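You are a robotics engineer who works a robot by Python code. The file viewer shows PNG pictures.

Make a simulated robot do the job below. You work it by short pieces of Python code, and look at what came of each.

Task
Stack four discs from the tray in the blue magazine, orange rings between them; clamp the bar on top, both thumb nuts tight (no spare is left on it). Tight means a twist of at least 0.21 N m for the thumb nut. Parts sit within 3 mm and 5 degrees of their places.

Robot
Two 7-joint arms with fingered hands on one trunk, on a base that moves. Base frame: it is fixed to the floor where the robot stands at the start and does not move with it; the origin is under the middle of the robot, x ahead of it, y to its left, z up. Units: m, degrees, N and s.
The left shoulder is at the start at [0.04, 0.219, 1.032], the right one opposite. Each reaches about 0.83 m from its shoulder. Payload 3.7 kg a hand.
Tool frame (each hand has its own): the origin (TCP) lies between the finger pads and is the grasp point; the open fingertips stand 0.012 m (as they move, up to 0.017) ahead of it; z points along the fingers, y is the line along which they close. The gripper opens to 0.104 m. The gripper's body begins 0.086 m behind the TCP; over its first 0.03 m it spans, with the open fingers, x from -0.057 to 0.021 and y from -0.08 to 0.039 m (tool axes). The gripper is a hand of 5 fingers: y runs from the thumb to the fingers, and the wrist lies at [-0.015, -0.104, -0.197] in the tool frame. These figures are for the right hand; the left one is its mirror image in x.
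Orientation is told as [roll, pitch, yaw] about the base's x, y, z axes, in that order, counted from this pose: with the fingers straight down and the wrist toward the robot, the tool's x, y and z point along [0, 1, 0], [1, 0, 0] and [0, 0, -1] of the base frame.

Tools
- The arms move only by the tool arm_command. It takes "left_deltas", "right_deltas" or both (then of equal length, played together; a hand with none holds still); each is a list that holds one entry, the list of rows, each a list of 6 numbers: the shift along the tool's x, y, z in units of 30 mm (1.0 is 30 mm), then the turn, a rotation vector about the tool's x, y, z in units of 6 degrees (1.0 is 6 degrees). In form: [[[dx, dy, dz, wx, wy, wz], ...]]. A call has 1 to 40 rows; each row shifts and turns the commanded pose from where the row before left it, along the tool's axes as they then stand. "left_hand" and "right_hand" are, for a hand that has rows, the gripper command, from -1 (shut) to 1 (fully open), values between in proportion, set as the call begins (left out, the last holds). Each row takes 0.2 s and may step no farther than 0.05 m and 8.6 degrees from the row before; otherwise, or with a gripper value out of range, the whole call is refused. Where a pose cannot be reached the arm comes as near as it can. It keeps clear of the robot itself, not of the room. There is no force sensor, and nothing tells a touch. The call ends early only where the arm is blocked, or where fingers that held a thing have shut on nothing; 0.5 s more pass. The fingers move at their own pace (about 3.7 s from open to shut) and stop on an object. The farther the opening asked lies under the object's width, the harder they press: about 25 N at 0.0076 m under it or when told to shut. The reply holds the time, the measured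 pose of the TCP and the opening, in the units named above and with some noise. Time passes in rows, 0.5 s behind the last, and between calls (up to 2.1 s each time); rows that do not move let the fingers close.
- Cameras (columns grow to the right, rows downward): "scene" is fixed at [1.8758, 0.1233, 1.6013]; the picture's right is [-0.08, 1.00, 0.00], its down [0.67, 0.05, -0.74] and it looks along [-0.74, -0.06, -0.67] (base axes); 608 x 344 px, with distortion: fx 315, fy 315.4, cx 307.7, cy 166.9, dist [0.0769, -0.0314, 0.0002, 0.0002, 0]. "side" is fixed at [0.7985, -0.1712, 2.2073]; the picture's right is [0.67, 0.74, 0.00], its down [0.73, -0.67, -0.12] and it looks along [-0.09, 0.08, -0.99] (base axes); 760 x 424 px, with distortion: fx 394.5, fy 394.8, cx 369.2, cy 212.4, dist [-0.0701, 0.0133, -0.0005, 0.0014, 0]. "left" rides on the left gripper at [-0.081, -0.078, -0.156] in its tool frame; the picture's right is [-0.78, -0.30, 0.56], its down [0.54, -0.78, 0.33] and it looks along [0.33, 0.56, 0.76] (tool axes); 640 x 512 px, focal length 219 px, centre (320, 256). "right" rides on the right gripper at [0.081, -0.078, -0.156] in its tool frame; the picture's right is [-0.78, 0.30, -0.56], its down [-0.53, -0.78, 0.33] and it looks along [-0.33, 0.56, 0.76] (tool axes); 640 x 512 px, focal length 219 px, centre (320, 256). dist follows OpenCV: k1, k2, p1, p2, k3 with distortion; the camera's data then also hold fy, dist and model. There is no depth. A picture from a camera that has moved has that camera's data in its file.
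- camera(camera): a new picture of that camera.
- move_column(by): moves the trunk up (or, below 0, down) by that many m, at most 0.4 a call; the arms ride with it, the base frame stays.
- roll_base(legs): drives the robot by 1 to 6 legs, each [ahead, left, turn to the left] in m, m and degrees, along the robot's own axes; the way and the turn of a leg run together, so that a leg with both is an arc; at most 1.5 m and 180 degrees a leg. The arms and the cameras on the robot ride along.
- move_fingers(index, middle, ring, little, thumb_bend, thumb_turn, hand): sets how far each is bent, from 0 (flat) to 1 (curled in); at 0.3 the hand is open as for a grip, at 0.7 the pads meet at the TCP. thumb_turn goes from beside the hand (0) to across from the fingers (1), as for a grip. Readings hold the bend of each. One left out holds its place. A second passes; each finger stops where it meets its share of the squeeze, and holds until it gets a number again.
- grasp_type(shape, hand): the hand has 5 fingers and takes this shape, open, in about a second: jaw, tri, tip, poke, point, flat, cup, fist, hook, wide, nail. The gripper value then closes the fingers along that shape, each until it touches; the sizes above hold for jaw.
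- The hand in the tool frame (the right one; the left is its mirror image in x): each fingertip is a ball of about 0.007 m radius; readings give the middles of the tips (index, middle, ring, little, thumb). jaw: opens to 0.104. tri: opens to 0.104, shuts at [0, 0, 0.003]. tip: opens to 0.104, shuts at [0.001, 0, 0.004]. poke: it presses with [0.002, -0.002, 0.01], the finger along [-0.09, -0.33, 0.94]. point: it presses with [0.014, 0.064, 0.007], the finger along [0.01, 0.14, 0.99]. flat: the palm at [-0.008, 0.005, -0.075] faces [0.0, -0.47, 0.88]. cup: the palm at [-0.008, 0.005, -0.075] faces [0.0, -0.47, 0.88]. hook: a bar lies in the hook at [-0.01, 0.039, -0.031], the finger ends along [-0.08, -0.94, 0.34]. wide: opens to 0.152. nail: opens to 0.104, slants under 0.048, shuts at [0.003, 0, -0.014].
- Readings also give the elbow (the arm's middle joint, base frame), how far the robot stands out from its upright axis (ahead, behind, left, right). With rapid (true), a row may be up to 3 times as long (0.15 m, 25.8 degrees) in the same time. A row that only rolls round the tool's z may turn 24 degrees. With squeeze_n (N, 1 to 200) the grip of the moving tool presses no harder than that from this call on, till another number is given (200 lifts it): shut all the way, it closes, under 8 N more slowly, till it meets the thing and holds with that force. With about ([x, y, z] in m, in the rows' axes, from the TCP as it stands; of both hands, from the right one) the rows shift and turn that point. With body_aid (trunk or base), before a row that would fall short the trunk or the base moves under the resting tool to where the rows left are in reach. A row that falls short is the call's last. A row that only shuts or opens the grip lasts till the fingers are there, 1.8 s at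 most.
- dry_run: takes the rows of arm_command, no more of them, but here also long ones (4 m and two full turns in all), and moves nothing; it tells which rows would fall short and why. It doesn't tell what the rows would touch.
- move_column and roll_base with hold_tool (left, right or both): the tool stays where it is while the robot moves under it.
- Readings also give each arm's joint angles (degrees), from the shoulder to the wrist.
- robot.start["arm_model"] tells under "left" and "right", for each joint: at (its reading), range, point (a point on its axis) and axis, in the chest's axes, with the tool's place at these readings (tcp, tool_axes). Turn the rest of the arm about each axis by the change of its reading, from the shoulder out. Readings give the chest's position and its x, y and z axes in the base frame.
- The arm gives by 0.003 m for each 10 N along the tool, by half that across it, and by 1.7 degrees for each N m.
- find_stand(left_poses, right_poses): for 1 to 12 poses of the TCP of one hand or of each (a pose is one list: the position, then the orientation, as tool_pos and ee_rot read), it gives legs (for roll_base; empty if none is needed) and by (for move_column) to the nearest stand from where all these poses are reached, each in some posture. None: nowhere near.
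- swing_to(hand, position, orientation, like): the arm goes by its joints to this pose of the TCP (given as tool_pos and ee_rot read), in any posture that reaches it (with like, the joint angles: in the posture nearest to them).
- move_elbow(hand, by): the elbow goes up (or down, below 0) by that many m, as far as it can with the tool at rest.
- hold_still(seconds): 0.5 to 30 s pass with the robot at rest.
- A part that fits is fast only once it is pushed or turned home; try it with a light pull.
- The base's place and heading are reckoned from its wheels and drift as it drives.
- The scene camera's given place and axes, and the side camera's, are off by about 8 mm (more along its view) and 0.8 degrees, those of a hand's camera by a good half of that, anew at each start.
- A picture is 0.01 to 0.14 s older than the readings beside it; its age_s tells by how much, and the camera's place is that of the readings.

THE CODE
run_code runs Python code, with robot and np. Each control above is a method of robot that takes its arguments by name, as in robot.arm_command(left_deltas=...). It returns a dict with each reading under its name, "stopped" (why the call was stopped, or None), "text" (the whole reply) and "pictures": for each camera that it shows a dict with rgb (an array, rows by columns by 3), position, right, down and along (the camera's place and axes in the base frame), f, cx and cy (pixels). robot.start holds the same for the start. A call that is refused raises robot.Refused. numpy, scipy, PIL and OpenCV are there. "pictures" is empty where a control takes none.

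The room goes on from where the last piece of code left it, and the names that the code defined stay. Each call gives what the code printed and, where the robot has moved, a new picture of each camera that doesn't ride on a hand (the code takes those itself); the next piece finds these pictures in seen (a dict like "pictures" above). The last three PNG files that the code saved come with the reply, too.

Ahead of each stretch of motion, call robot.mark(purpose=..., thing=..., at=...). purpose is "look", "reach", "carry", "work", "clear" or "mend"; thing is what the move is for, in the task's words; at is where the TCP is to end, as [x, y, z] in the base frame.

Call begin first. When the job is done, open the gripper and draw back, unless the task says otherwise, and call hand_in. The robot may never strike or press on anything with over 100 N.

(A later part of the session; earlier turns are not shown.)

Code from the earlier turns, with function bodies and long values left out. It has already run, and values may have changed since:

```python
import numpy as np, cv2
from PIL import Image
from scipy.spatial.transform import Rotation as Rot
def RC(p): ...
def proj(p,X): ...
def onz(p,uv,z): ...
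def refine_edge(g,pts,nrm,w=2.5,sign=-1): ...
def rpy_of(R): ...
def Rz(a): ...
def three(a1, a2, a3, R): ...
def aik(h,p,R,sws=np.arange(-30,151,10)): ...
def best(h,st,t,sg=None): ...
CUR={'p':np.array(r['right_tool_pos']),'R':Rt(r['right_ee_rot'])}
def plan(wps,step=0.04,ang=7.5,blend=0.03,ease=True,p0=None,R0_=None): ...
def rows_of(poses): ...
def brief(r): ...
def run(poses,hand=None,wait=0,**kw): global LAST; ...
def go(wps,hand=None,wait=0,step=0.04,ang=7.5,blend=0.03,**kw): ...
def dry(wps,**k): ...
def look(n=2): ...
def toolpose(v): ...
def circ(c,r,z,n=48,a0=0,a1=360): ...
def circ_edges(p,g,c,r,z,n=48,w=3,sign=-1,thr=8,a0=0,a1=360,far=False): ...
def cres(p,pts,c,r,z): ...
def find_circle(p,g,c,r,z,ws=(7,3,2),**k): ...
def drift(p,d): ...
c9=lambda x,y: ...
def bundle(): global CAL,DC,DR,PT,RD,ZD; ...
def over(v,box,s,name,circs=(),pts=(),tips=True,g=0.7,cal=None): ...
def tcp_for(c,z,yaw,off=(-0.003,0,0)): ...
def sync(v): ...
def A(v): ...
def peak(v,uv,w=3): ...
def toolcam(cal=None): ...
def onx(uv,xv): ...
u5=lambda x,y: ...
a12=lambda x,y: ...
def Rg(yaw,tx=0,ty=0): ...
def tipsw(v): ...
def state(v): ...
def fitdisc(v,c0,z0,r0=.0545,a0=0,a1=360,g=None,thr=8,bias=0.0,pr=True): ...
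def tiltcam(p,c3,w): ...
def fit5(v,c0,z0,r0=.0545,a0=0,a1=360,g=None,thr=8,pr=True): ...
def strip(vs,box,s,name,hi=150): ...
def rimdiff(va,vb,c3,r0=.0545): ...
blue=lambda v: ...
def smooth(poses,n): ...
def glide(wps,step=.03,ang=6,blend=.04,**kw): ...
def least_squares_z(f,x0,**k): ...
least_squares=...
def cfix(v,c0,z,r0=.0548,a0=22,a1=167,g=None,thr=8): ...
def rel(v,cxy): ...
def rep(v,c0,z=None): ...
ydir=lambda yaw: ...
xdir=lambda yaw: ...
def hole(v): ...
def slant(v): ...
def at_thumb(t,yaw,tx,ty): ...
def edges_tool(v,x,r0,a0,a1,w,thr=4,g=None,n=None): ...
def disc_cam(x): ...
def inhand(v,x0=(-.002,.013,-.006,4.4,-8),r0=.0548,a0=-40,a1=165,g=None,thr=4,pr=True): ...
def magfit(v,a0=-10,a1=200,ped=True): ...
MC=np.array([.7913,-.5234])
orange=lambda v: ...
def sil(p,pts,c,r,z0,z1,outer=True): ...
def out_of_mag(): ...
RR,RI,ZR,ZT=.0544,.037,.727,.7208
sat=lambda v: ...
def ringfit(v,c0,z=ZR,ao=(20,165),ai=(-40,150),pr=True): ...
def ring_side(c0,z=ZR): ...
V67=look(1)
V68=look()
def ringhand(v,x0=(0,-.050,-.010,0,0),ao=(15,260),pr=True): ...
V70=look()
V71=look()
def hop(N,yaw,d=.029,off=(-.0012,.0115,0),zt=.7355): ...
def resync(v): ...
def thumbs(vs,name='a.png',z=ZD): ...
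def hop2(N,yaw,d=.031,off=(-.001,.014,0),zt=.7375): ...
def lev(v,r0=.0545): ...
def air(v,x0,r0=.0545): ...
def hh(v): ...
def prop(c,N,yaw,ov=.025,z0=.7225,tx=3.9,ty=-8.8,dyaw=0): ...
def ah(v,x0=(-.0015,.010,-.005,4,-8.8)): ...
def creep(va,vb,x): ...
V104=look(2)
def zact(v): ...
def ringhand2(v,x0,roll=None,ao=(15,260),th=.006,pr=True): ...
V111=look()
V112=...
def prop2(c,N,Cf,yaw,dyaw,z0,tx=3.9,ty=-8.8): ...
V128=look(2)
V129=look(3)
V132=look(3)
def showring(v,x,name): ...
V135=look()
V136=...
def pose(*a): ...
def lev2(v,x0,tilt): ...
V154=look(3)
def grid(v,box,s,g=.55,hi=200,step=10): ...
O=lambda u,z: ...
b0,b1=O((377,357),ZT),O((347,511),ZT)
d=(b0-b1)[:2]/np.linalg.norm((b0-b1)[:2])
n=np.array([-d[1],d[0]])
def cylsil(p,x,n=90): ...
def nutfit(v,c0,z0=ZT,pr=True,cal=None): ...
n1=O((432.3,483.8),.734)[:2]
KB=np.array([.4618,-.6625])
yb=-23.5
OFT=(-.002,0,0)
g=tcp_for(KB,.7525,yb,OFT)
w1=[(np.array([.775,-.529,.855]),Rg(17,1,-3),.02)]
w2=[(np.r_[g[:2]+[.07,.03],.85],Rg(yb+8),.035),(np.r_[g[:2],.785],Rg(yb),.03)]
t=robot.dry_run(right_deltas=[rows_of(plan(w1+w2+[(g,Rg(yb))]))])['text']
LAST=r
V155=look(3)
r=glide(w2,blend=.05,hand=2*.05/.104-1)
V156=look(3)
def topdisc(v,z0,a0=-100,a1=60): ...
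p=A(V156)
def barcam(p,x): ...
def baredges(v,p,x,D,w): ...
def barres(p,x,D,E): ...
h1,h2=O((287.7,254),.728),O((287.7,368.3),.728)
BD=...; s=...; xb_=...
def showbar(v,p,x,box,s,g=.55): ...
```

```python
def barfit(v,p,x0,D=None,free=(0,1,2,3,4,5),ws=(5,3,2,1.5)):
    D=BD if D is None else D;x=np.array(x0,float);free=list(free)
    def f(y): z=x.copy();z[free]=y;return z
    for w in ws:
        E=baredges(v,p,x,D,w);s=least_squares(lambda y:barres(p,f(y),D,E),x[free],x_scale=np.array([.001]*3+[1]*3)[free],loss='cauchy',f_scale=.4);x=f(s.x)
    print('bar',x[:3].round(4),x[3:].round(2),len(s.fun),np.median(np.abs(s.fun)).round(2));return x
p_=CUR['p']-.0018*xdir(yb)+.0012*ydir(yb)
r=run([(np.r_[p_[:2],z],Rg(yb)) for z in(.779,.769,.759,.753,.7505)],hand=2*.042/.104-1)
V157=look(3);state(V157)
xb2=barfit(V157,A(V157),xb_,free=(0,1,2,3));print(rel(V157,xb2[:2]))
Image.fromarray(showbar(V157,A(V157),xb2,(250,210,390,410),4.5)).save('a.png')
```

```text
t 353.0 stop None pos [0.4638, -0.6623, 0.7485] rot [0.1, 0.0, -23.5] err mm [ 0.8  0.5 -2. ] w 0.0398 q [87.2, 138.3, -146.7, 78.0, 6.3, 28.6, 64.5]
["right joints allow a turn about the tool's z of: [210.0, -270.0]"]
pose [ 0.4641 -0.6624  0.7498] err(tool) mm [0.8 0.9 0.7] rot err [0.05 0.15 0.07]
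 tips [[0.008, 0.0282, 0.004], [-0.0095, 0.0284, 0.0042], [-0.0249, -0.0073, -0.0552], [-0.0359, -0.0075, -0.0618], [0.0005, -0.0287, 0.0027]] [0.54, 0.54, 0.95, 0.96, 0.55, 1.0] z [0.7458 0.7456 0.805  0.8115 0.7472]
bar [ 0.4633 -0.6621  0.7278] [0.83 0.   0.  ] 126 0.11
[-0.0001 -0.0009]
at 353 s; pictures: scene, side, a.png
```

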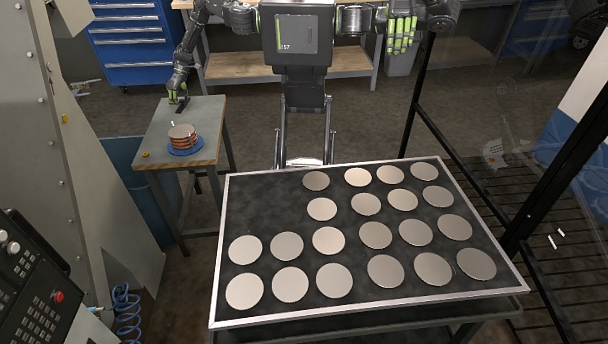

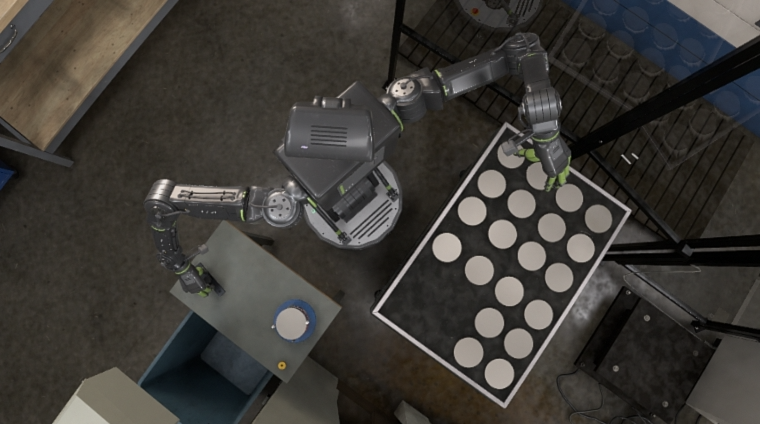

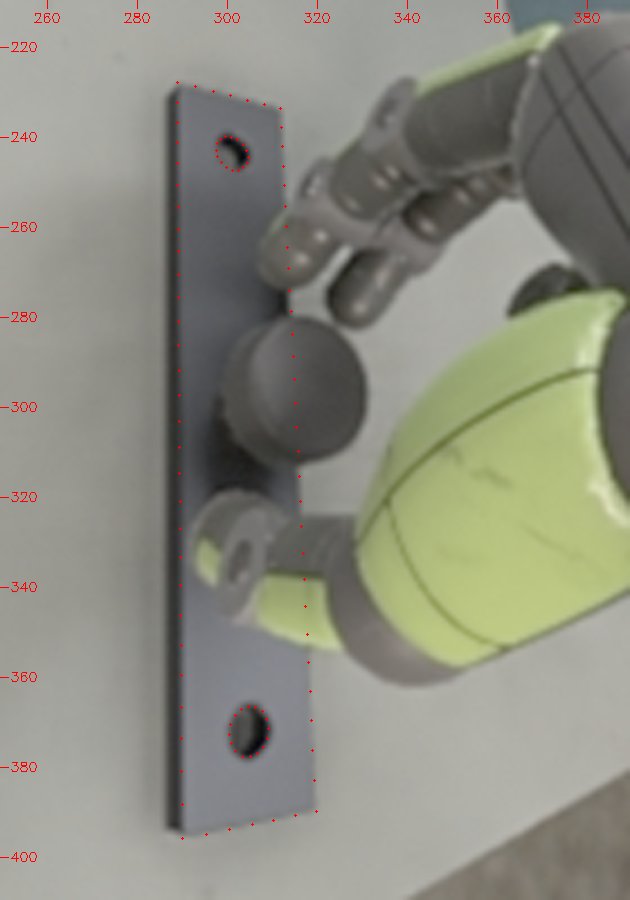

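```python
r=run([(CUR['p']+[0,0,.002],CUR['R'])],hand=-1,wait=3,squeeze_n=18)
V158=look(2);state(V158);xb3=barfit(V158,A(V158),xb2)
def tolevel(v):
    """camera in the hand's level frame (x along tool y, y along tool x, z up; origin TCP)"""
    return disc_cam(np.zeros(5))
LC=disc_cam(np.zeros(5))
xh=barfit(V158,LC,[0,0,-.0235,24.3,0,0])
assert .018<r['right_gripper_width']<.030
robot.mark(purpose='carry',thing='bar',at=[.791,-.524,.829])
p_=CUR['p'].copy();r=run([(p_+[0,0,z],CUR['R']) for z in(.004,.012,.02)])
V159=look(2);state(V159);xh=barfit(V159,LC,xh)
Image.fromarray(np.hstack([showbar(v,LC,xh,(250,210,390,410),4.5) for v in(V158,V159)])).save('a.png')
```

```text
t 354.3 stop None pos [0.4624, -0.6635, 0.7525] rot [0.2, 0.1, -23.4] err mm [-0.6 -0.7  0. ] w 0.02 q [86.7, 138.4, -146.4, 78.1, 6.4, 28.9, 64.6]
["right joints allow a turn about the tool's z of: [210.0, -270.0]"]
pose [ 0.464  -0.663   0.7529] err(tool) mm [ 0.3  1.  -0.4] rot err [0.13 0.06 0.1 ]
 tips [[0.0091, 0.0149, 0.0044], [-0.0092, 0.0163, 0.0029], [-0.0248, -0.0072, -0.0579], [-0.0362, -0.0082, -0.0646], [-0.0003, -0.0192, 0.0027]] [0.63, 0.63, 0.97, 0.98, 0.61, 1.0] z [0.7485 0.75   0.8108 0.8175 0.7503]
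bar [ 0.4628 -0.662   0.7291] [ 0.22  1.03 -0.21] 130 0.1
bar [-0.0014  0.0004 -0.0239] [23.82  0.93 -0.31] 130 0.1
t 355.4 stop None pos [0.4619, -0.6631, 0.7723] rot [0.2, 0.1, -23.6] err mm [-1.1 -0.3 -0.2] w 0.018 q [82.4, 138.9, -143.5, 81.0, 7.0, 28.9, 65.3]
["right joints allow a turn about the tool's z of: [30.0, -270.0]"]
pose [ 0.4629 -0.6637  0.7707] err(tool) mm [-0.9  0.3  1.8] rot err [0.18 0.16 0.01]
 tips [[0.0091, 0.0149, 0.0044], [-0.0101, 0.0159, 0.0033], [-0.0249, -0.0061, -0.0651], [-0.0364, -0.006, -0.07], [-0.0014, -0.0183, 0.0032]] [0.63, 0.63, 1.0, 1.0, 0.62, 1.0] z [0.7663 0.7674 0.8358 0.8407 0.7676]
bar [-0.0016 -0.0003 -0.0243] [24.53  3.1   0.56] 115 0.11
at 355 s; pictures: scene, side, a.png
```

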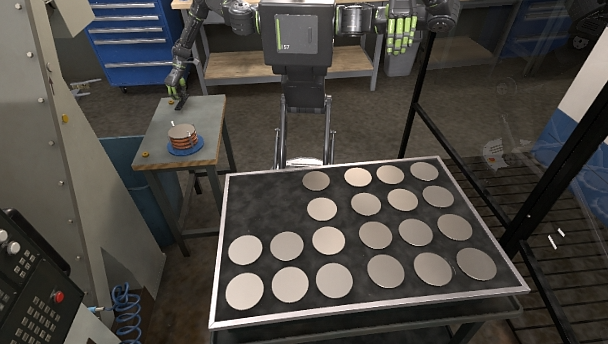

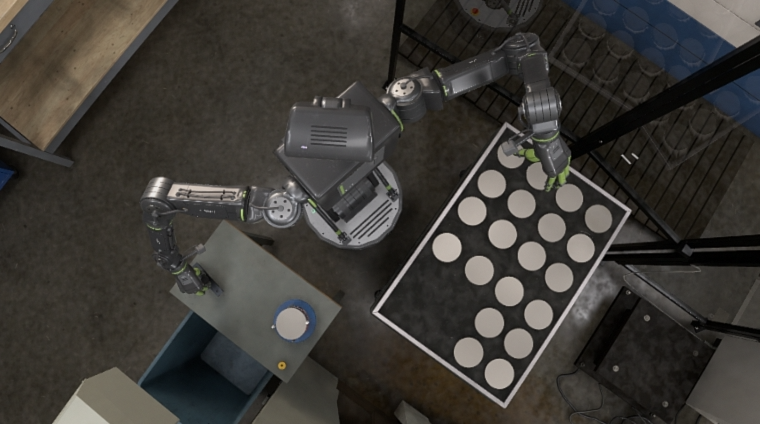

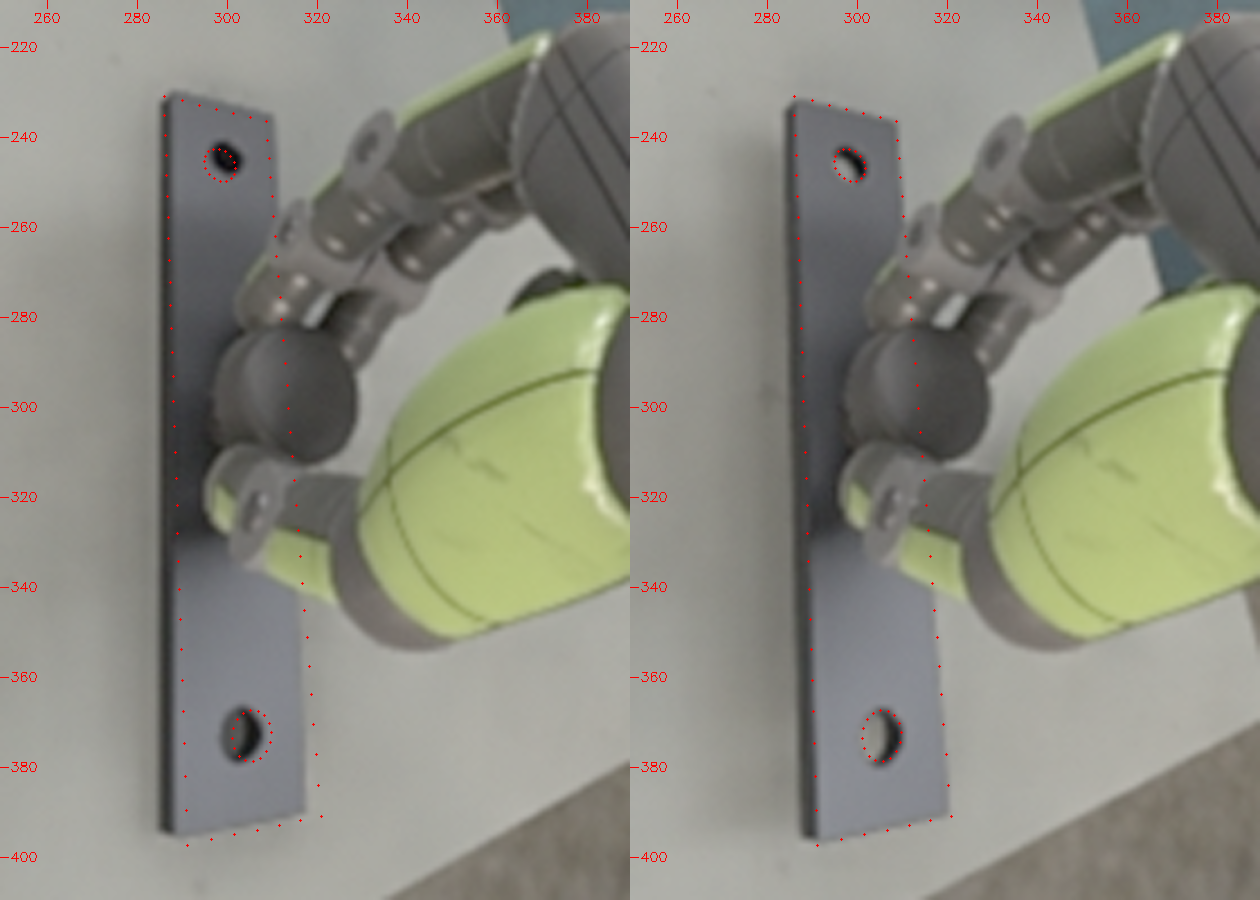

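```python
import io,contextlib
def quiet(f,*a,**k):
    with contextlib.redirect_stdout(io.StringIO()): return f(*a,**k)
def studs(c,ang=54.6,sp=.1185,z=.823): return [np.r_[np.array(c)+k*sp/2*ydir(ang)[:2],z] for k in(-1,1)]
def studcrop(v,X,s=12,h=11,r=.0038):
    p=A(v);u=proj(p,X)[0];x0,y0=np.round(u).astype(int)-h
    im=cv2.resize(np.ascontiguousarray(np.pad(v['rgb'],((30,30),(30,30),(0,0)))[y0+30:y0+2*h+30,x0+30:x0+2*h+30]).astype(np.uint8),None,fx=s,fy=s,interpolation=cv2.INTER_CUBIC)
    for q in proj(p,circ(X[:2],r,X[2],16)): cv2.circle(im,tuple(int(round(a)) for a in(q-[x0,y0]+.5)*s-.5),1,(255,0,0),-1)
    return im
SV=[V104,V128,V154,V70,V111,V135,V71]
SC=[quiet(magfit,v,ped=False)[0][0] for v in SV]
Image.fromarray(np.vstack([np.hstack([studcrop(v,studs(c)[k]) for v,c in zip(SV,SC)]) for k in(0,1)]+[np.hstack([studcrop(v,studs(MC)[k]) for v in(V67,V68,V129) for k in(0,1)]+[np.zeros((264,264,3),np.uint8)])])).save('a.png')
```

```text
Traceback (most recent call last):
  File "code163", line 12, in <module>
    Image.fromarray(np.vstack([np.hstack([studcrop(v,studs(c)[k]) for v,c in zip(SV,SC)]) for k in(0,1)]+[np.hstack([studcrop(v,studs(MC)[k]) for v in(V67,V68,V129) for k in(0,1)]+[np.zeros((264,264,3),np.uint8)])])).save('a.png')
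                               ~~~~~~~~~^^^^^^^^^^^^^^^^^^^^^^^^^^^^^^^^^^^^^^^^^^^^^^^^^
ValueError: all the input array dimensions except for the concatenation axis must match exactly, but along dimension 0, the array at index 0 has size 264 and the array at index 6 has size 156
at 355 s; pictures: none, as the robot has not moved
```

```python
SV=SV[:6];SC=SC[:6]
Image.fromarray(np.vstack([np.hstack([studcrop(v,studs(c)[k]) for v,c in zip(SV,SC)]) for k in(0,1)]+[np.hstack([studcrop(v,studs(MC)[k]) for v in(V67,V68,V129) for k in(0,1)])])).save('a.png')
```

```text
at 355 s; pictures: a.png
```

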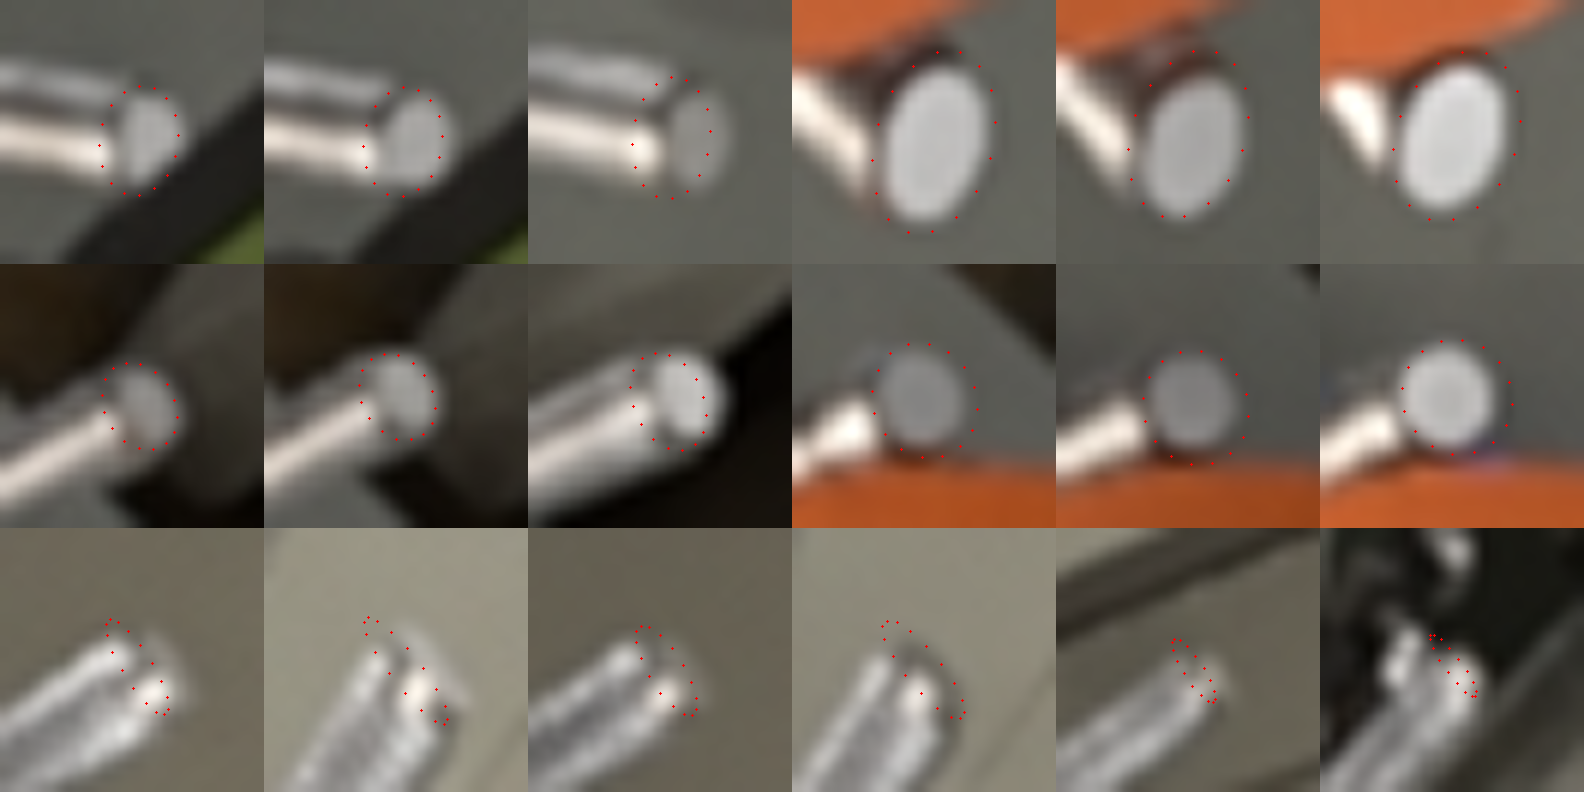

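```python
CH=np.array(LAST['chest position'])
np.set_printoptions(linewidth=200)
def post(p,R,sws=np.arange(-30,151,15),sg=None): return [a for a in aik('right',np.array(p)-CH,R,sws) if sg is None or a[2]==sg]
for a in post(CUR['p'],CUR['R']): print('now',a[1],round(a[0]),a[3].round(0))
for a in post([.791,-.524,.85],Rg(30)): print('mag',a[1],round(a[0]),a[3].round(0))
for nm,X in(('A',studs(MC)[0]),('B',studs(MC)[1])):
    for yaw in range(180,-181,-30):
        o=post(np.r_[X[:2],.825],Rg(yaw),np.arange(-60,181,10))
        print(nm,yaw,'neg',[(int(a[1]),int(a[3][5])) for a in o if a[2]<0][::3],'pos',[int(a[1]) for a in o if a[2]>0][::3])
```

```text
now -30 2 [   5.   33.  136.   81.   10. -113. -103.]
now -15 5 [  -3.   27.  128.   81.   25. -110.  -93.]
now -15 5 [  -3.   27.  128.   81. -155.  110.   87.]
now 0 10 [ -12.   21.  120.   81.   38. -105.  -84.]
now 0 10 [ -12.   21.  120.   81. -142.  105.   96.]
now 15 17 [-21.  17. 111.  81.  51. -98. -76.]
now 15 17 [ -21.   17.  111.   81. -129.   98.  104.]
now 30 26 [-30.  15. 102.  81.  62. -89. -71.]
now 30 26 [ -30.   15.  102.   81. -118.   89.  109.]
now 45 26 [-40.  14.  93.  81.  73. -80. -67.]
now 45 26 [ -40.   14.   93.   81. -107.   80.  113.]
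now 60 17 [-49.  14.  83.  81.  84. -70. -65.]
now 60 17 [-49.  14.  83.  81. -96.  70. 115.]
now 75 7 [-59.  16.  74.  81.  95. -60. -64.]
now 75 7 [-59.  16.  74.  81. -85.  60. 116.]
now 135 3 [  87.  144. -139.   81.  -11.   29.   78.]
now 150 1 [  79.  136. -146.   81. -162.  -30. -123.]
now 150 1 [  79.  136. -146.   81.   18.   30.   57.]
mag 15 3 [  -3.   22.   60.  106.   57. -112.  -63.]
mag 15 4 [  -3.   22.   60.  106. -123.  111.  117.]
mag 30 14 [ -14.   28.   55.  106.   67. -101.  -57.]
mag 30 14 [ -14.   28.   55.  106. -113.  101.  123.]
mag 45 26 [-25.  35.  51. 106.  75. -89. -53.]
mag 45 26 [ -25.   35.   51.  106. -105.   89.  127.]
mag 45 2 [ 155.  145. -129.  106.   75.  -89.  -53.]
mag 45 2 [ 155.  145. -129.  106. -105.   89.  127.]
mag 60 30 [-36.  43.  49. 106.  84. -77. -51.]
mag 60 30 [-36.  43.  49. 106. -96.  77. 129.]
mag 60 10 [ 144.  137. -131.  106.   84.  -77.  -51.]
mag 60 10 [ 144.  137. -131.  106.  -96.   77.  129.]
mag 75 17 [-49.  51.  48. 106.  92. -64. -50.]
mag 75 17 [-49.  51.  48. 106. -88.  64. 130.]
mag 75 15 [ 131.  129. -132.  106.   92.  -64.  -50.]
mag 75 15 [ 131.  129. -132.  106.  -88.   64.  130.]
mag 90 2 [-64.  58.  51. 106. 101. -52. -52.]
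mag 90 2 [-64.  58.  51. 106. -79.  52. 128.]
mag 90 18 [ 116.  122. -129.  106.  101.  -52.  -52.]
mag 90 18 [ 116.  122. -129.  106.  -79.   52.  128.]
mag 105 26 [  96.  115. -121.  106.  113.  -40.  -57.]
mag 105 26 [  96.  115. -121.  106.  -67.   40.  123.]
mag 120 33 [  68.  111. -105.  106.  131.  -29.  -69.]
mag 120 36 [  68.  111. -105.  106.  -49.   29.  111.]
mag 135 3 [ 35. 110. -83. 106. 161. -22. -92.]
mag 135 37 [ 35. 110. -83. 106. -19.  22.  88.]
mag 150 4 [   4.  113.  -64.  106. -160.  -22. -125.]
mag 150 34 [  4. 113. -64. 106.  20.  22.  55.]
A 180 neg [(-60, -96), (170, -58)] pos [-60, 90, 120, 150, 180]
A 150 neg [(-60, -112), (110, -96), (140, -78)] pos [-60, 110, 140, 170]
A 120 neg [(80, -108), (110, -91), (140, -76)] pos [80, 110, 140, 170]
A 90 neg [(60, -109), (80, -97), (110, -79), (130, -71)] pos [60, 80, 110, 130, 160]
A 60 neg [(40, -108), (50, -101), (70, -88), (80, -81), (100, -68), (120, -58), (170, -52)] pos [40, 50, 70, 80, 100, 120, 150, 170, 180]
A 30 neg [(10, -114), (40, -93), (60, -78), (70, -71), (90, -55), (110, -42), (160, -33), (180, -43)] pos [10, 40, 60, 70, 90, 110, 140, 170, 180]
A 0 neg [(-20, -114), (10, -101), (40, -81), (60, -65), (80, -49), (100, -32), (130, -8), (160, -18), (180, -35)] pos [-20, 10, 40, 60, 80, 100, 130, 160, 180]
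A -30 neg [(-60, -99), (-30, -100), (0, -93), (30, -80), (60, -63), (80, -50), (100, -38), (130, -25), (160, -28)] pos [-10, 20, 70, 80, 110, 170, 180]
A -60 neg [(-60, -78), (-30, -85), (0, -87), (30, -84), (60, -76), (70, -73), (90, -66), (110, -59), (140, -49), (160, -45)] pos [-60, 60, 80, 90, 120]
A -90 neg [(-60, -63), (-30, -80), (0, -93), (30, -100), (60, -99), (90, -90), (110, -80), (140, -64), (160, -52)] pos [-60, 0, 80, 100, 130, 150, 180]
A -120 neg [(-60, -65), (-30, -88), (0, -108), (80, -110), (110, -92), (140, -69)] pos [-60, -30, 0, 80, 110, 140, 170]
A -150 neg [(-60, -79), (-30, -103), (100, -104), (150, -64), (180, -42)] pos [-60, -30, 100, 130, 160]
A -180 neg [(-60, -96), (170, -58)] pos [-60, 90, 120, 150, 180]
B 180 neg [(-60, -106), (100, -103)] pos [-60, 100, 150]
B 150 neg [(80, -111), (110, -90), (160, -65)] pos [80, 110, 160]
B 120 neg [(60, -114), (90, -94), (120, -76)] pos [60, 90, 120, 160]
B 90 neg [(50, -107), (80, -86), (110, -66), (140, -53)] pos [50, 80, 110, 140, 170]
B 60 neg [(30, -107), (50, -92), (80, -69), (110, -47), (160, -36)] pos [30, 50, 80, 110, 140, 170]
B 30 neg [(0, -114), (30, -94), (50, -78), (70, -62), (80, -53), (100, -36), (130, -13), (160, -20), (170, -28)] pos [0, 30, 50, 70, 80, 100, 130, 150, 170, 180]
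B 0 neg [(-60, -109), (-30, -109), (0, -100), (30, -83), (60, -62), (70, -55), (90, -41), (110, -27), (140, -17), (160, -26), (170, -32)] pos [-20, 10, 40, 80, 100, 150, 160, 180]
B -30 neg [(-60, -88), (-30, -91), (0, -89), (30, -81), (60, -70), (90, -58), (120, -49), (140, -45), (170, -46)] pos [30, 60, 90]
B -60 neg [(-30, -80), (0, -89), (30, -93), (60, -91), (90, -84), (120, -73), (150, -60)] pos [-10, 100, 130, 160]
B -90 neg [(-30, -85), (0, -103), (30, -114), (80, -107), (110, -91), (150, -63)] pos [-30, 0, 70, 100, 140]
B -120 neg [(-40, -90), (-10, -113), (110, -96)] pos [-40, -10, 110, 150]
B -150 neg [(-60, -90), (-30, -113)] pos [-60, -30, 110, 150]
B -180 neg [(-60, -106), (100, -103)] pos [-60, 100, 150]
at 355 s; pictures: none, as the robot has not moved
```

```python
H0=Rg(0)   # level frame -> tool: v_level = H0 @ v_tool
def hand_for_bar(xh,c,ztop,ang=54.6,pitch=0.,roll=0.):
    Rb=Rot.from_euler('ZYX',[ang,pitch,roll],degrees=True).as_matrix();Rl=Rb@Rot.from_euler('ZYX',xh[3:],degrees=True).as_matrix().T
    return np.r_[c,ztop]-Rl@xh[:3],Rl@H0
h,R=hand_for_bar(xh,(.7912,-.5242),.868,pitch=.5);print(h,rpy_of(R))
w=[(CUR['p']+[.10,.04,.115],Rg(0),.03),(h,R,.033)]
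t=robot.dry_run(right_deltas=[rows_of(plan(w+[(h-[0,0,.07],R)]))])['text'];print(t);assert t.startswith('every')
r=glide(w,blend=.06)
V160=look(3);state(V160);xh=barfit(V160,LC,xh);mf=magfit(V160,ped=False)[0][0]
xw=barfit(V160,A(V160),np.r_[MC,.868,54.6,0,0])
im=showbar(V160,LC,xh,(180,210,390,410),4.6,g=.7)
for X in studs(mf):
    for q in proj(A(V160),circ(X[:2],.0038,X[2],12)): cv2.circle(im,tuple(int(round(a)) for a in(q-[180,210]+.5)*4.6-.5),1,(0,255,0),-1)
Image.fromarray(im).save('a.png')
```

```text
[ 0.7916 -0.5239  0.8923] [ 0.5665 -2.5962 30.075 ]
every row is in reach
right fingertips at the last pose, as now bent (base frame): [[0.801, -0.509, 0.818], [0.811, -0.525, 0.819], [0.797, -0.551, 0.885], [0.803, -0.562, 0.89], [0.777, -0.534, 0.817]]
t 359.9 stop None pos [0.792, -0.5244, 0.892] rot [0.8, -2.7, 30.1] err mm [ 0.4 -0.5 -0.3] w 0.0177 q [30.4, 115.6, -77.3, 108.2, -9.4, 27.0, 81.9]
["right joints allow a turn about the tool's z of: [180.0, -360.0]"]
pose [ 0.7911 -0.5249  0.8928] err(tool) mm [-0.7 -0.9 -0.5] rot err [-0.1   0.18 -0.02]
 tips [[0.0091, 0.0149, 0.0044], [-0.0086, 0.0164, 0.0045], [-0.025, -0.0042, -0.0652], [-0.0373, -0.0051, -0.069], [-0.0014, -0.0183, 0.0032]] [0.64, 0.63, 1.0, 1.0, 0.62, 1.0] z [0.8892 0.889  0.9574 0.961  0.8887]
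bar [-0.0012  0.0002 -0.0247] [25.5   2.06  0.63] 107 0.12
mag [ 0.7902 -0.5237] 0.0785 69 0.21 rel [ 1.6 -0.1]
bar [ 0.7909 -0.5245  0.868 ] [55.61 -0.7   0.15] 107 0.12
at 360 s; pictures: scene, side, a.png
```

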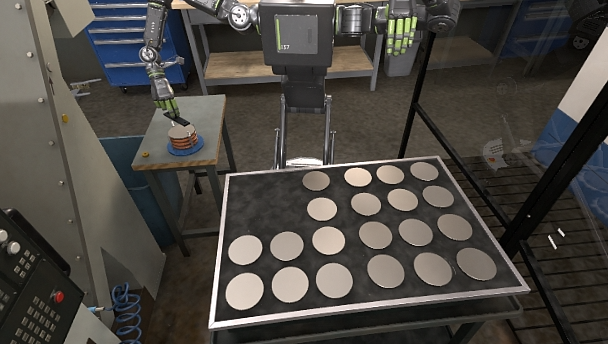

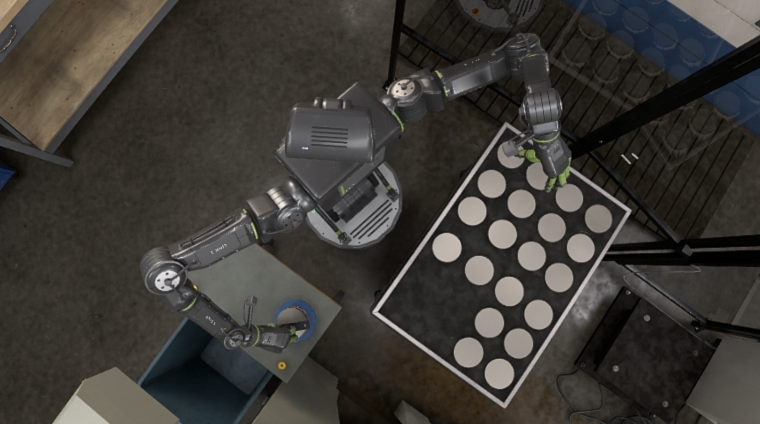

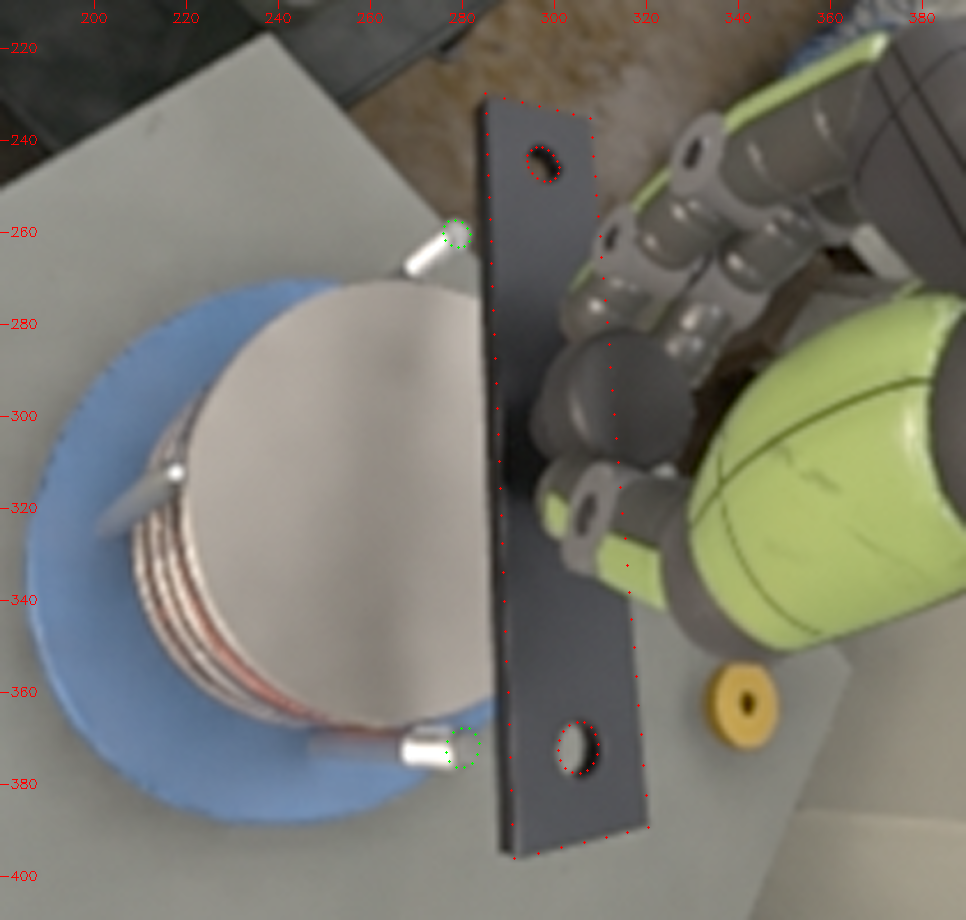

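```python
ims=[grid(V160,(x-8,y-8,x+8,y+8),28,g=.7,hi=230,step=2) for x,y in((279,260),(280,372),(298,245),(305,372))]
p=A(V160);Rb=Rot.from_euler('ZYX',xw[3:],degrees=True).as_matrix()
for im,(x,y),X,rr in zip(ims,((279,260),(280,372),(298,245),(305,372)),studs(mf)[::-1]+[xw[:3]+Rb@[k*BD[2]/2,0,0] for k in(1,-1)],(.0032,.0032,.0043,.0043)):
    print(proj(p,X)[0])
    for q in np.vstack([proj(p,circ(X[:2],rr,X[2],20)),proj(p,X)]): cv2.circle(im,tuple(int(round(a)) for a in(q-[x-8,y-8]+.5)*28-.5),2,(0,255,0),-1)
Image.fromarray(np.hstack(ims)).save('a.png')
```

```text
[278.787  260.3662]
[280.105  372.0879]
[297.6028 245.2455]
[305.3042 372.0077]
at 360 s; pictures: a.png
```

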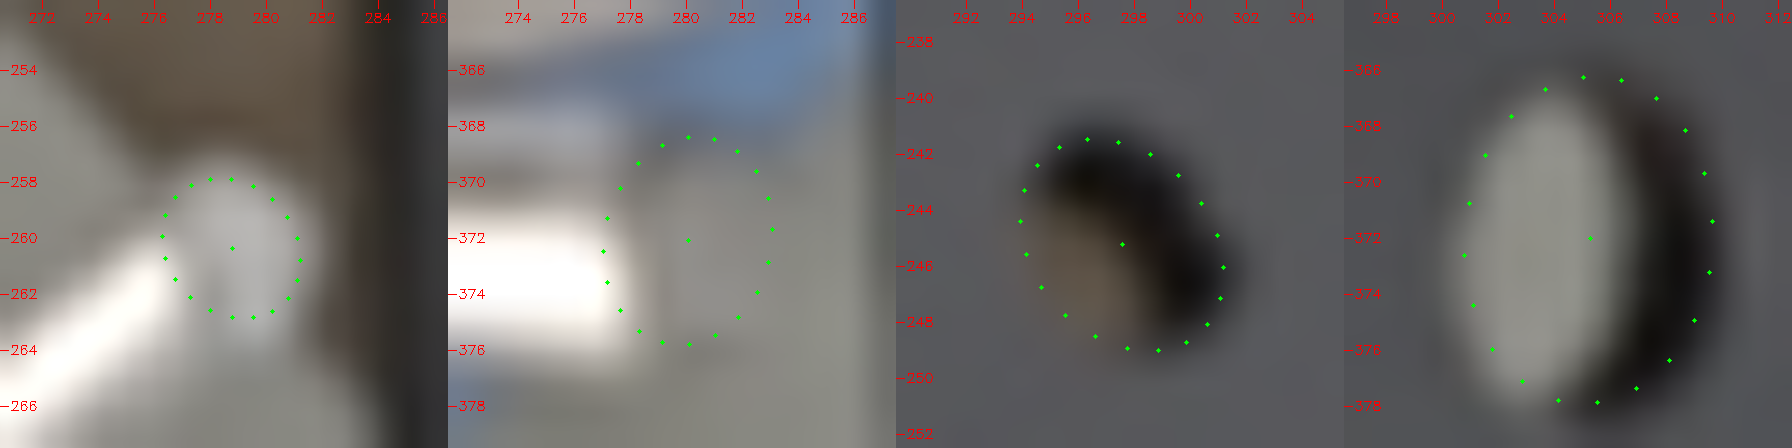

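```python
p=A(V160)
hB,hA=O((297.7,245.1),xw[2]+.0007),O((305.2,372.1),xw[2]-.0007);S_=np.linalg.norm(hB-hA);print('holes',(hA+hB)/2,S_,np.degrees(np.arctan2(*(hB-hA)[1::-1])))
for z in(.823,.824,.825,.826):
    sB,sA=O((279.0,260.1),z),O((280.7,372.05),z);print(z,(sA+sB)/2,np.linalg.norm(sB-sA),np.degrees(np.arctan2(*(sB-sA)[1::-1])))
sB,sA=O((279.0,260.1),.8245),O((280.7,372.05),.8245)
dxy=((sA+sB)-(hA+hB))[:2]/2;dang=np.degrees(np.arctan2(*(sB-sA)[1::-1])-np.arctan2(*(hB-hA)[1::-1]));print(dxy,dang)
OFM=(sA+sB)[:2]/2-mf;print('stud mid - base centre',OFM)
R=Rot.from_rotvec(np.radians(1.0)*xdir(54.6)).as_matrix()@Rot.from_euler('z',dang,degrees=True).as_matrix()@CUR['R']
ob=lambda R:R@H0.T@xh[:3]
pp=CUR['p']+ob(CUR['R'])-ob(R)+np.r_[dxy,0]
r=glide([(np.r_[pp[:2],.8605],R,.011)])
V161=look(3);state(V161);mf1=magfit(V161,ped=False)[0][0]
xw1=barfit(V161,A(V161),np.r_[MC,.836,54.6,0,0]);print('bar - studs mm',((xw1[:2]-mf1-OFM)*1e3).round(1))
im=showbar(V161,A(V161),xw1,(180,210,390,410),4.6,g=.7)
Image.fromarray(im).save('a.png')
Image.fromarray(np.hstack([grid(V161,(x-14,y-11,x+10,y+11),28,g=.7,hi=230,step=2) for x,y in((298,245),(305,372))])).save('b.png')
```

```text
holes [ 0.7909 -0.5244  0.868 ] 0.1175188822768674 55.48244117850372
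0.823 [ 0.7907 -0.5238  0.823 ] 0.11893062707118858 54.76922372638315
0.824 [ 0.7902 -0.5237  0.824 ] 0.1183939559661595 54.769223726383174
0.825 [ 0.7897 -0.5236  0.825 ] 0.11785728486113047 54.769223726383146
0.826 [ 0.7892 -0.5235  0.826 ] 0.11732061375610142 54.76922372638319
[-0.001   0.0008] -0.7132174521205533
stud mid - base centre [-0.0003  0.    ]
t 361.5 stop None pos [0.7919, -0.5241, 0.8595] rot [0.2, -1.9, 29.3] err mm [ 1.  -1.4 -1. ] w 0.0174 q [31.1, 111.5, -80.8, 107.2, -8.6, 22.7, 79.0]
["right joints allow a turn about the tool's z of: [170.0, -360.0]"]
pose [ 0.7918 -0.5243  0.8605] err(tool) mm [-1.8 -0.   0. ] rot err [-0.16  0.01  0.08]
 tips [[0.0096, 0.0152, 0.0039], [-0.0086, 0.0164, 0.0045], [-0.025, -0.0042, -0.0652], [-0.0373, -0.0051, -0.069], [-0.0005, -0.0174, 0.0032]] [0.64, 0.64, 1.0, 1.0, 0.62, 1.0] z [0.8571 0.8565 0.9254 0.9292 0.8567]
mag [ 0.791  -0.5251] 0.0784 69 0.19 rel [-0.3 -1. ]
bar [ 0.7912 -0.5239  0.8361] [53.82  0.58  0.57] 112 0.16
bar - studs mm [0.5 1.2]
at 362 s; pictures: scene, side, a.png, b.png
```

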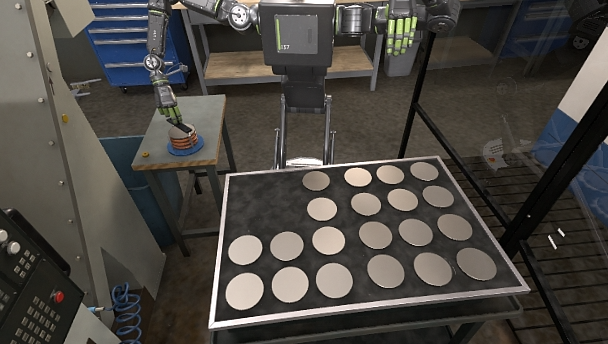

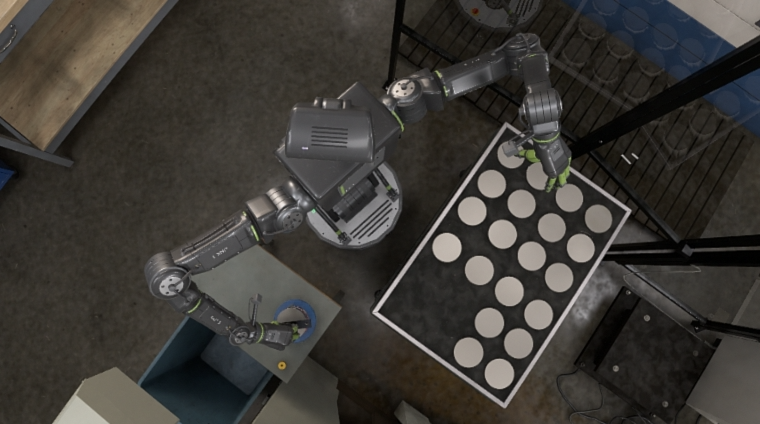

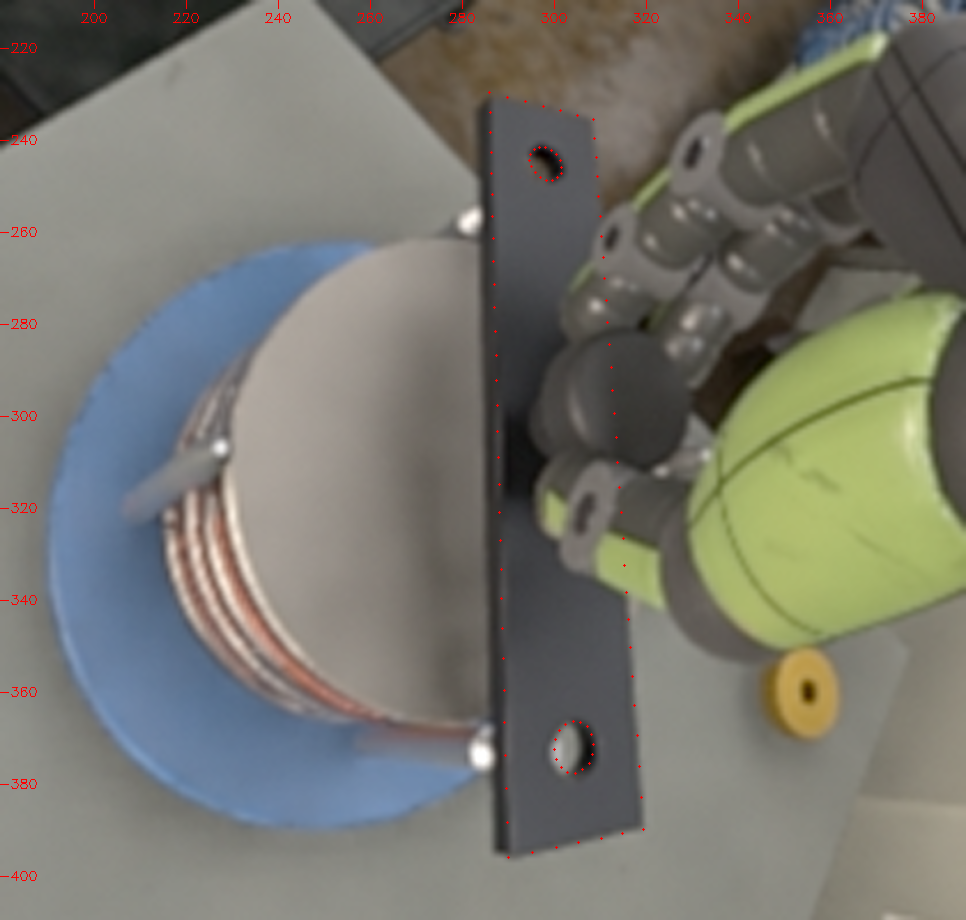

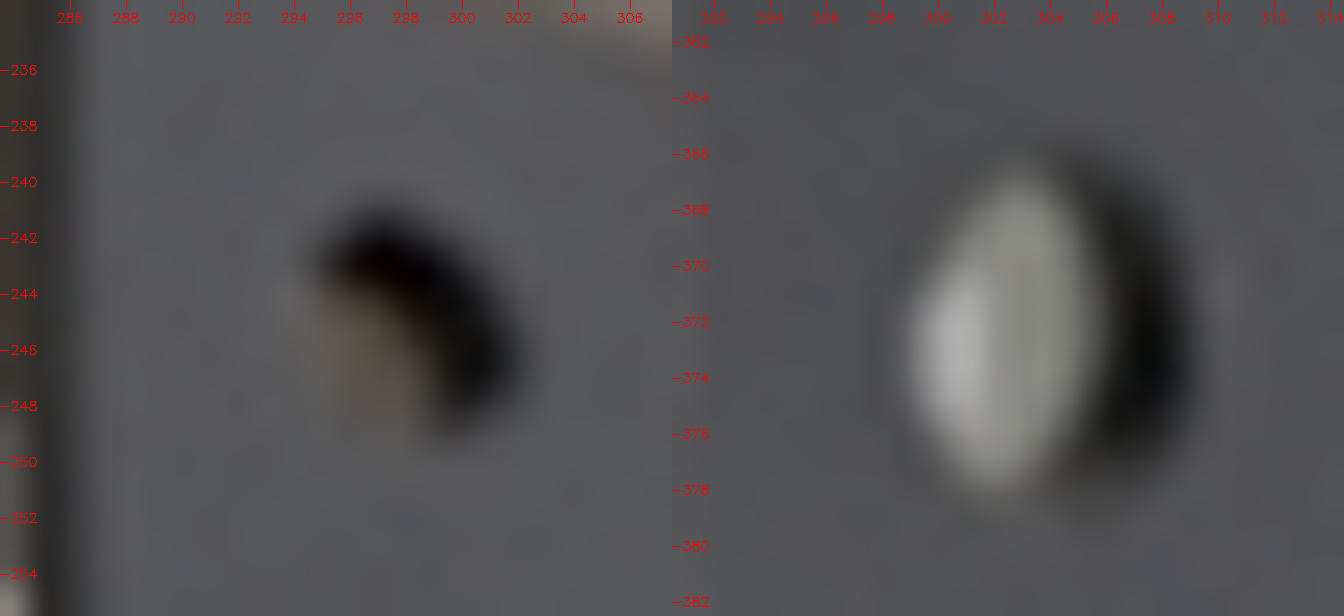

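```python
p=A(V161);Rb=Rot.from_euler('ZYX',xw1[3:],degrees=True).as_matrix()
hA=xw1[:3]+Rb@[-BD[2]/2,0,0];print('hole A px',proj(p,hA),'stud A seen - hole',((O((298.4,373.0),.8245)-hA)*1e3).round(1),'model',((studs(mf1+OFM,54.77,.118,.8245)[0]-hA)*1e3).round(1))
R=Rot.from_euler('z',.85,degrees=True).as_matrix()@CUR['R'];pp=CUR['p']+[-.0004,-.0009,0]
r=run([(np.r_[pp[:2],z],R) for z in(.859,.8565,.854,.8515)])
V162=look(3);state(V162);mf2=magfit(V162,ped=False)[0][0]
xw2=barfit(V162,A(V162),xw1-[0,0,.008,-.8,0,0],ws=(6,4,3,2,1.5));print('bar - studs mm',((xw2[:2]-mf2-OFM)*1e3).round(1));barfit(V162,LC,xh)
Image.fromarray(showbar(V162,A(V162),xw2,(180,210,390,410),4.6,g=.7)).save('a.png')
Image.fromarray(np.hstack([grid(V162,(x-14,y-11,x+10,y+11),28,g=.7,hi=230,step=2) for x,y in((298,245),(305,372))])).save('b.png')
```

```text
hole A px [[304.3427 371.8903]] stud A seen - hole [  0.2  -1.8 -12.2] model [  0.1  -2.1 -12.2]
t 362.8 stop None pos [0.7905, -0.5242, 0.8502] rot [0.3, -2.0, 30.3] err mm [ 0.  -0.6 -1.3] w 0.018 q [31.8, 110.0, -82.2, 105.8, -8.4, 23.3, 77.2]
["right joints allow a turn about the tool's z of: [170.0, -360.0]"]
pose [ 0.7897 -0.5233  0.8508] err(tool) mm [ 0.7 -0.5  0.7] rot err [-0.24  0.04 -0.18]
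 tips [[0.0074, 0.0146, 0.004], [-0.0092, 0.0158, 0.0035], [-0.025, -0.0042, -0.0652], [-0.0373, -0.0051, -0.069], [-0.0005, -0.0174, 0.0032]] [0.64, 0.64, 1.0, 1.0, 0.62, 1.0] z [0.8473 0.8478 0.9157 0.9194 0.847 ]
mag [ 0.7899 -0.5233] 0.078 68 0.19 rel [-0.1  0.2]
bar [ 0.7894 -0.5239  0.8256] [53.85 -1.02 -0.12] 92 0.12
bar - studs mm [-0.2 -0.6]
bar [-0.0014 -0.0003 -0.0251] [23.39  0.92  0.58] 93 0.12
at 363 s; pictures: scene, side, a.png, b.png
```

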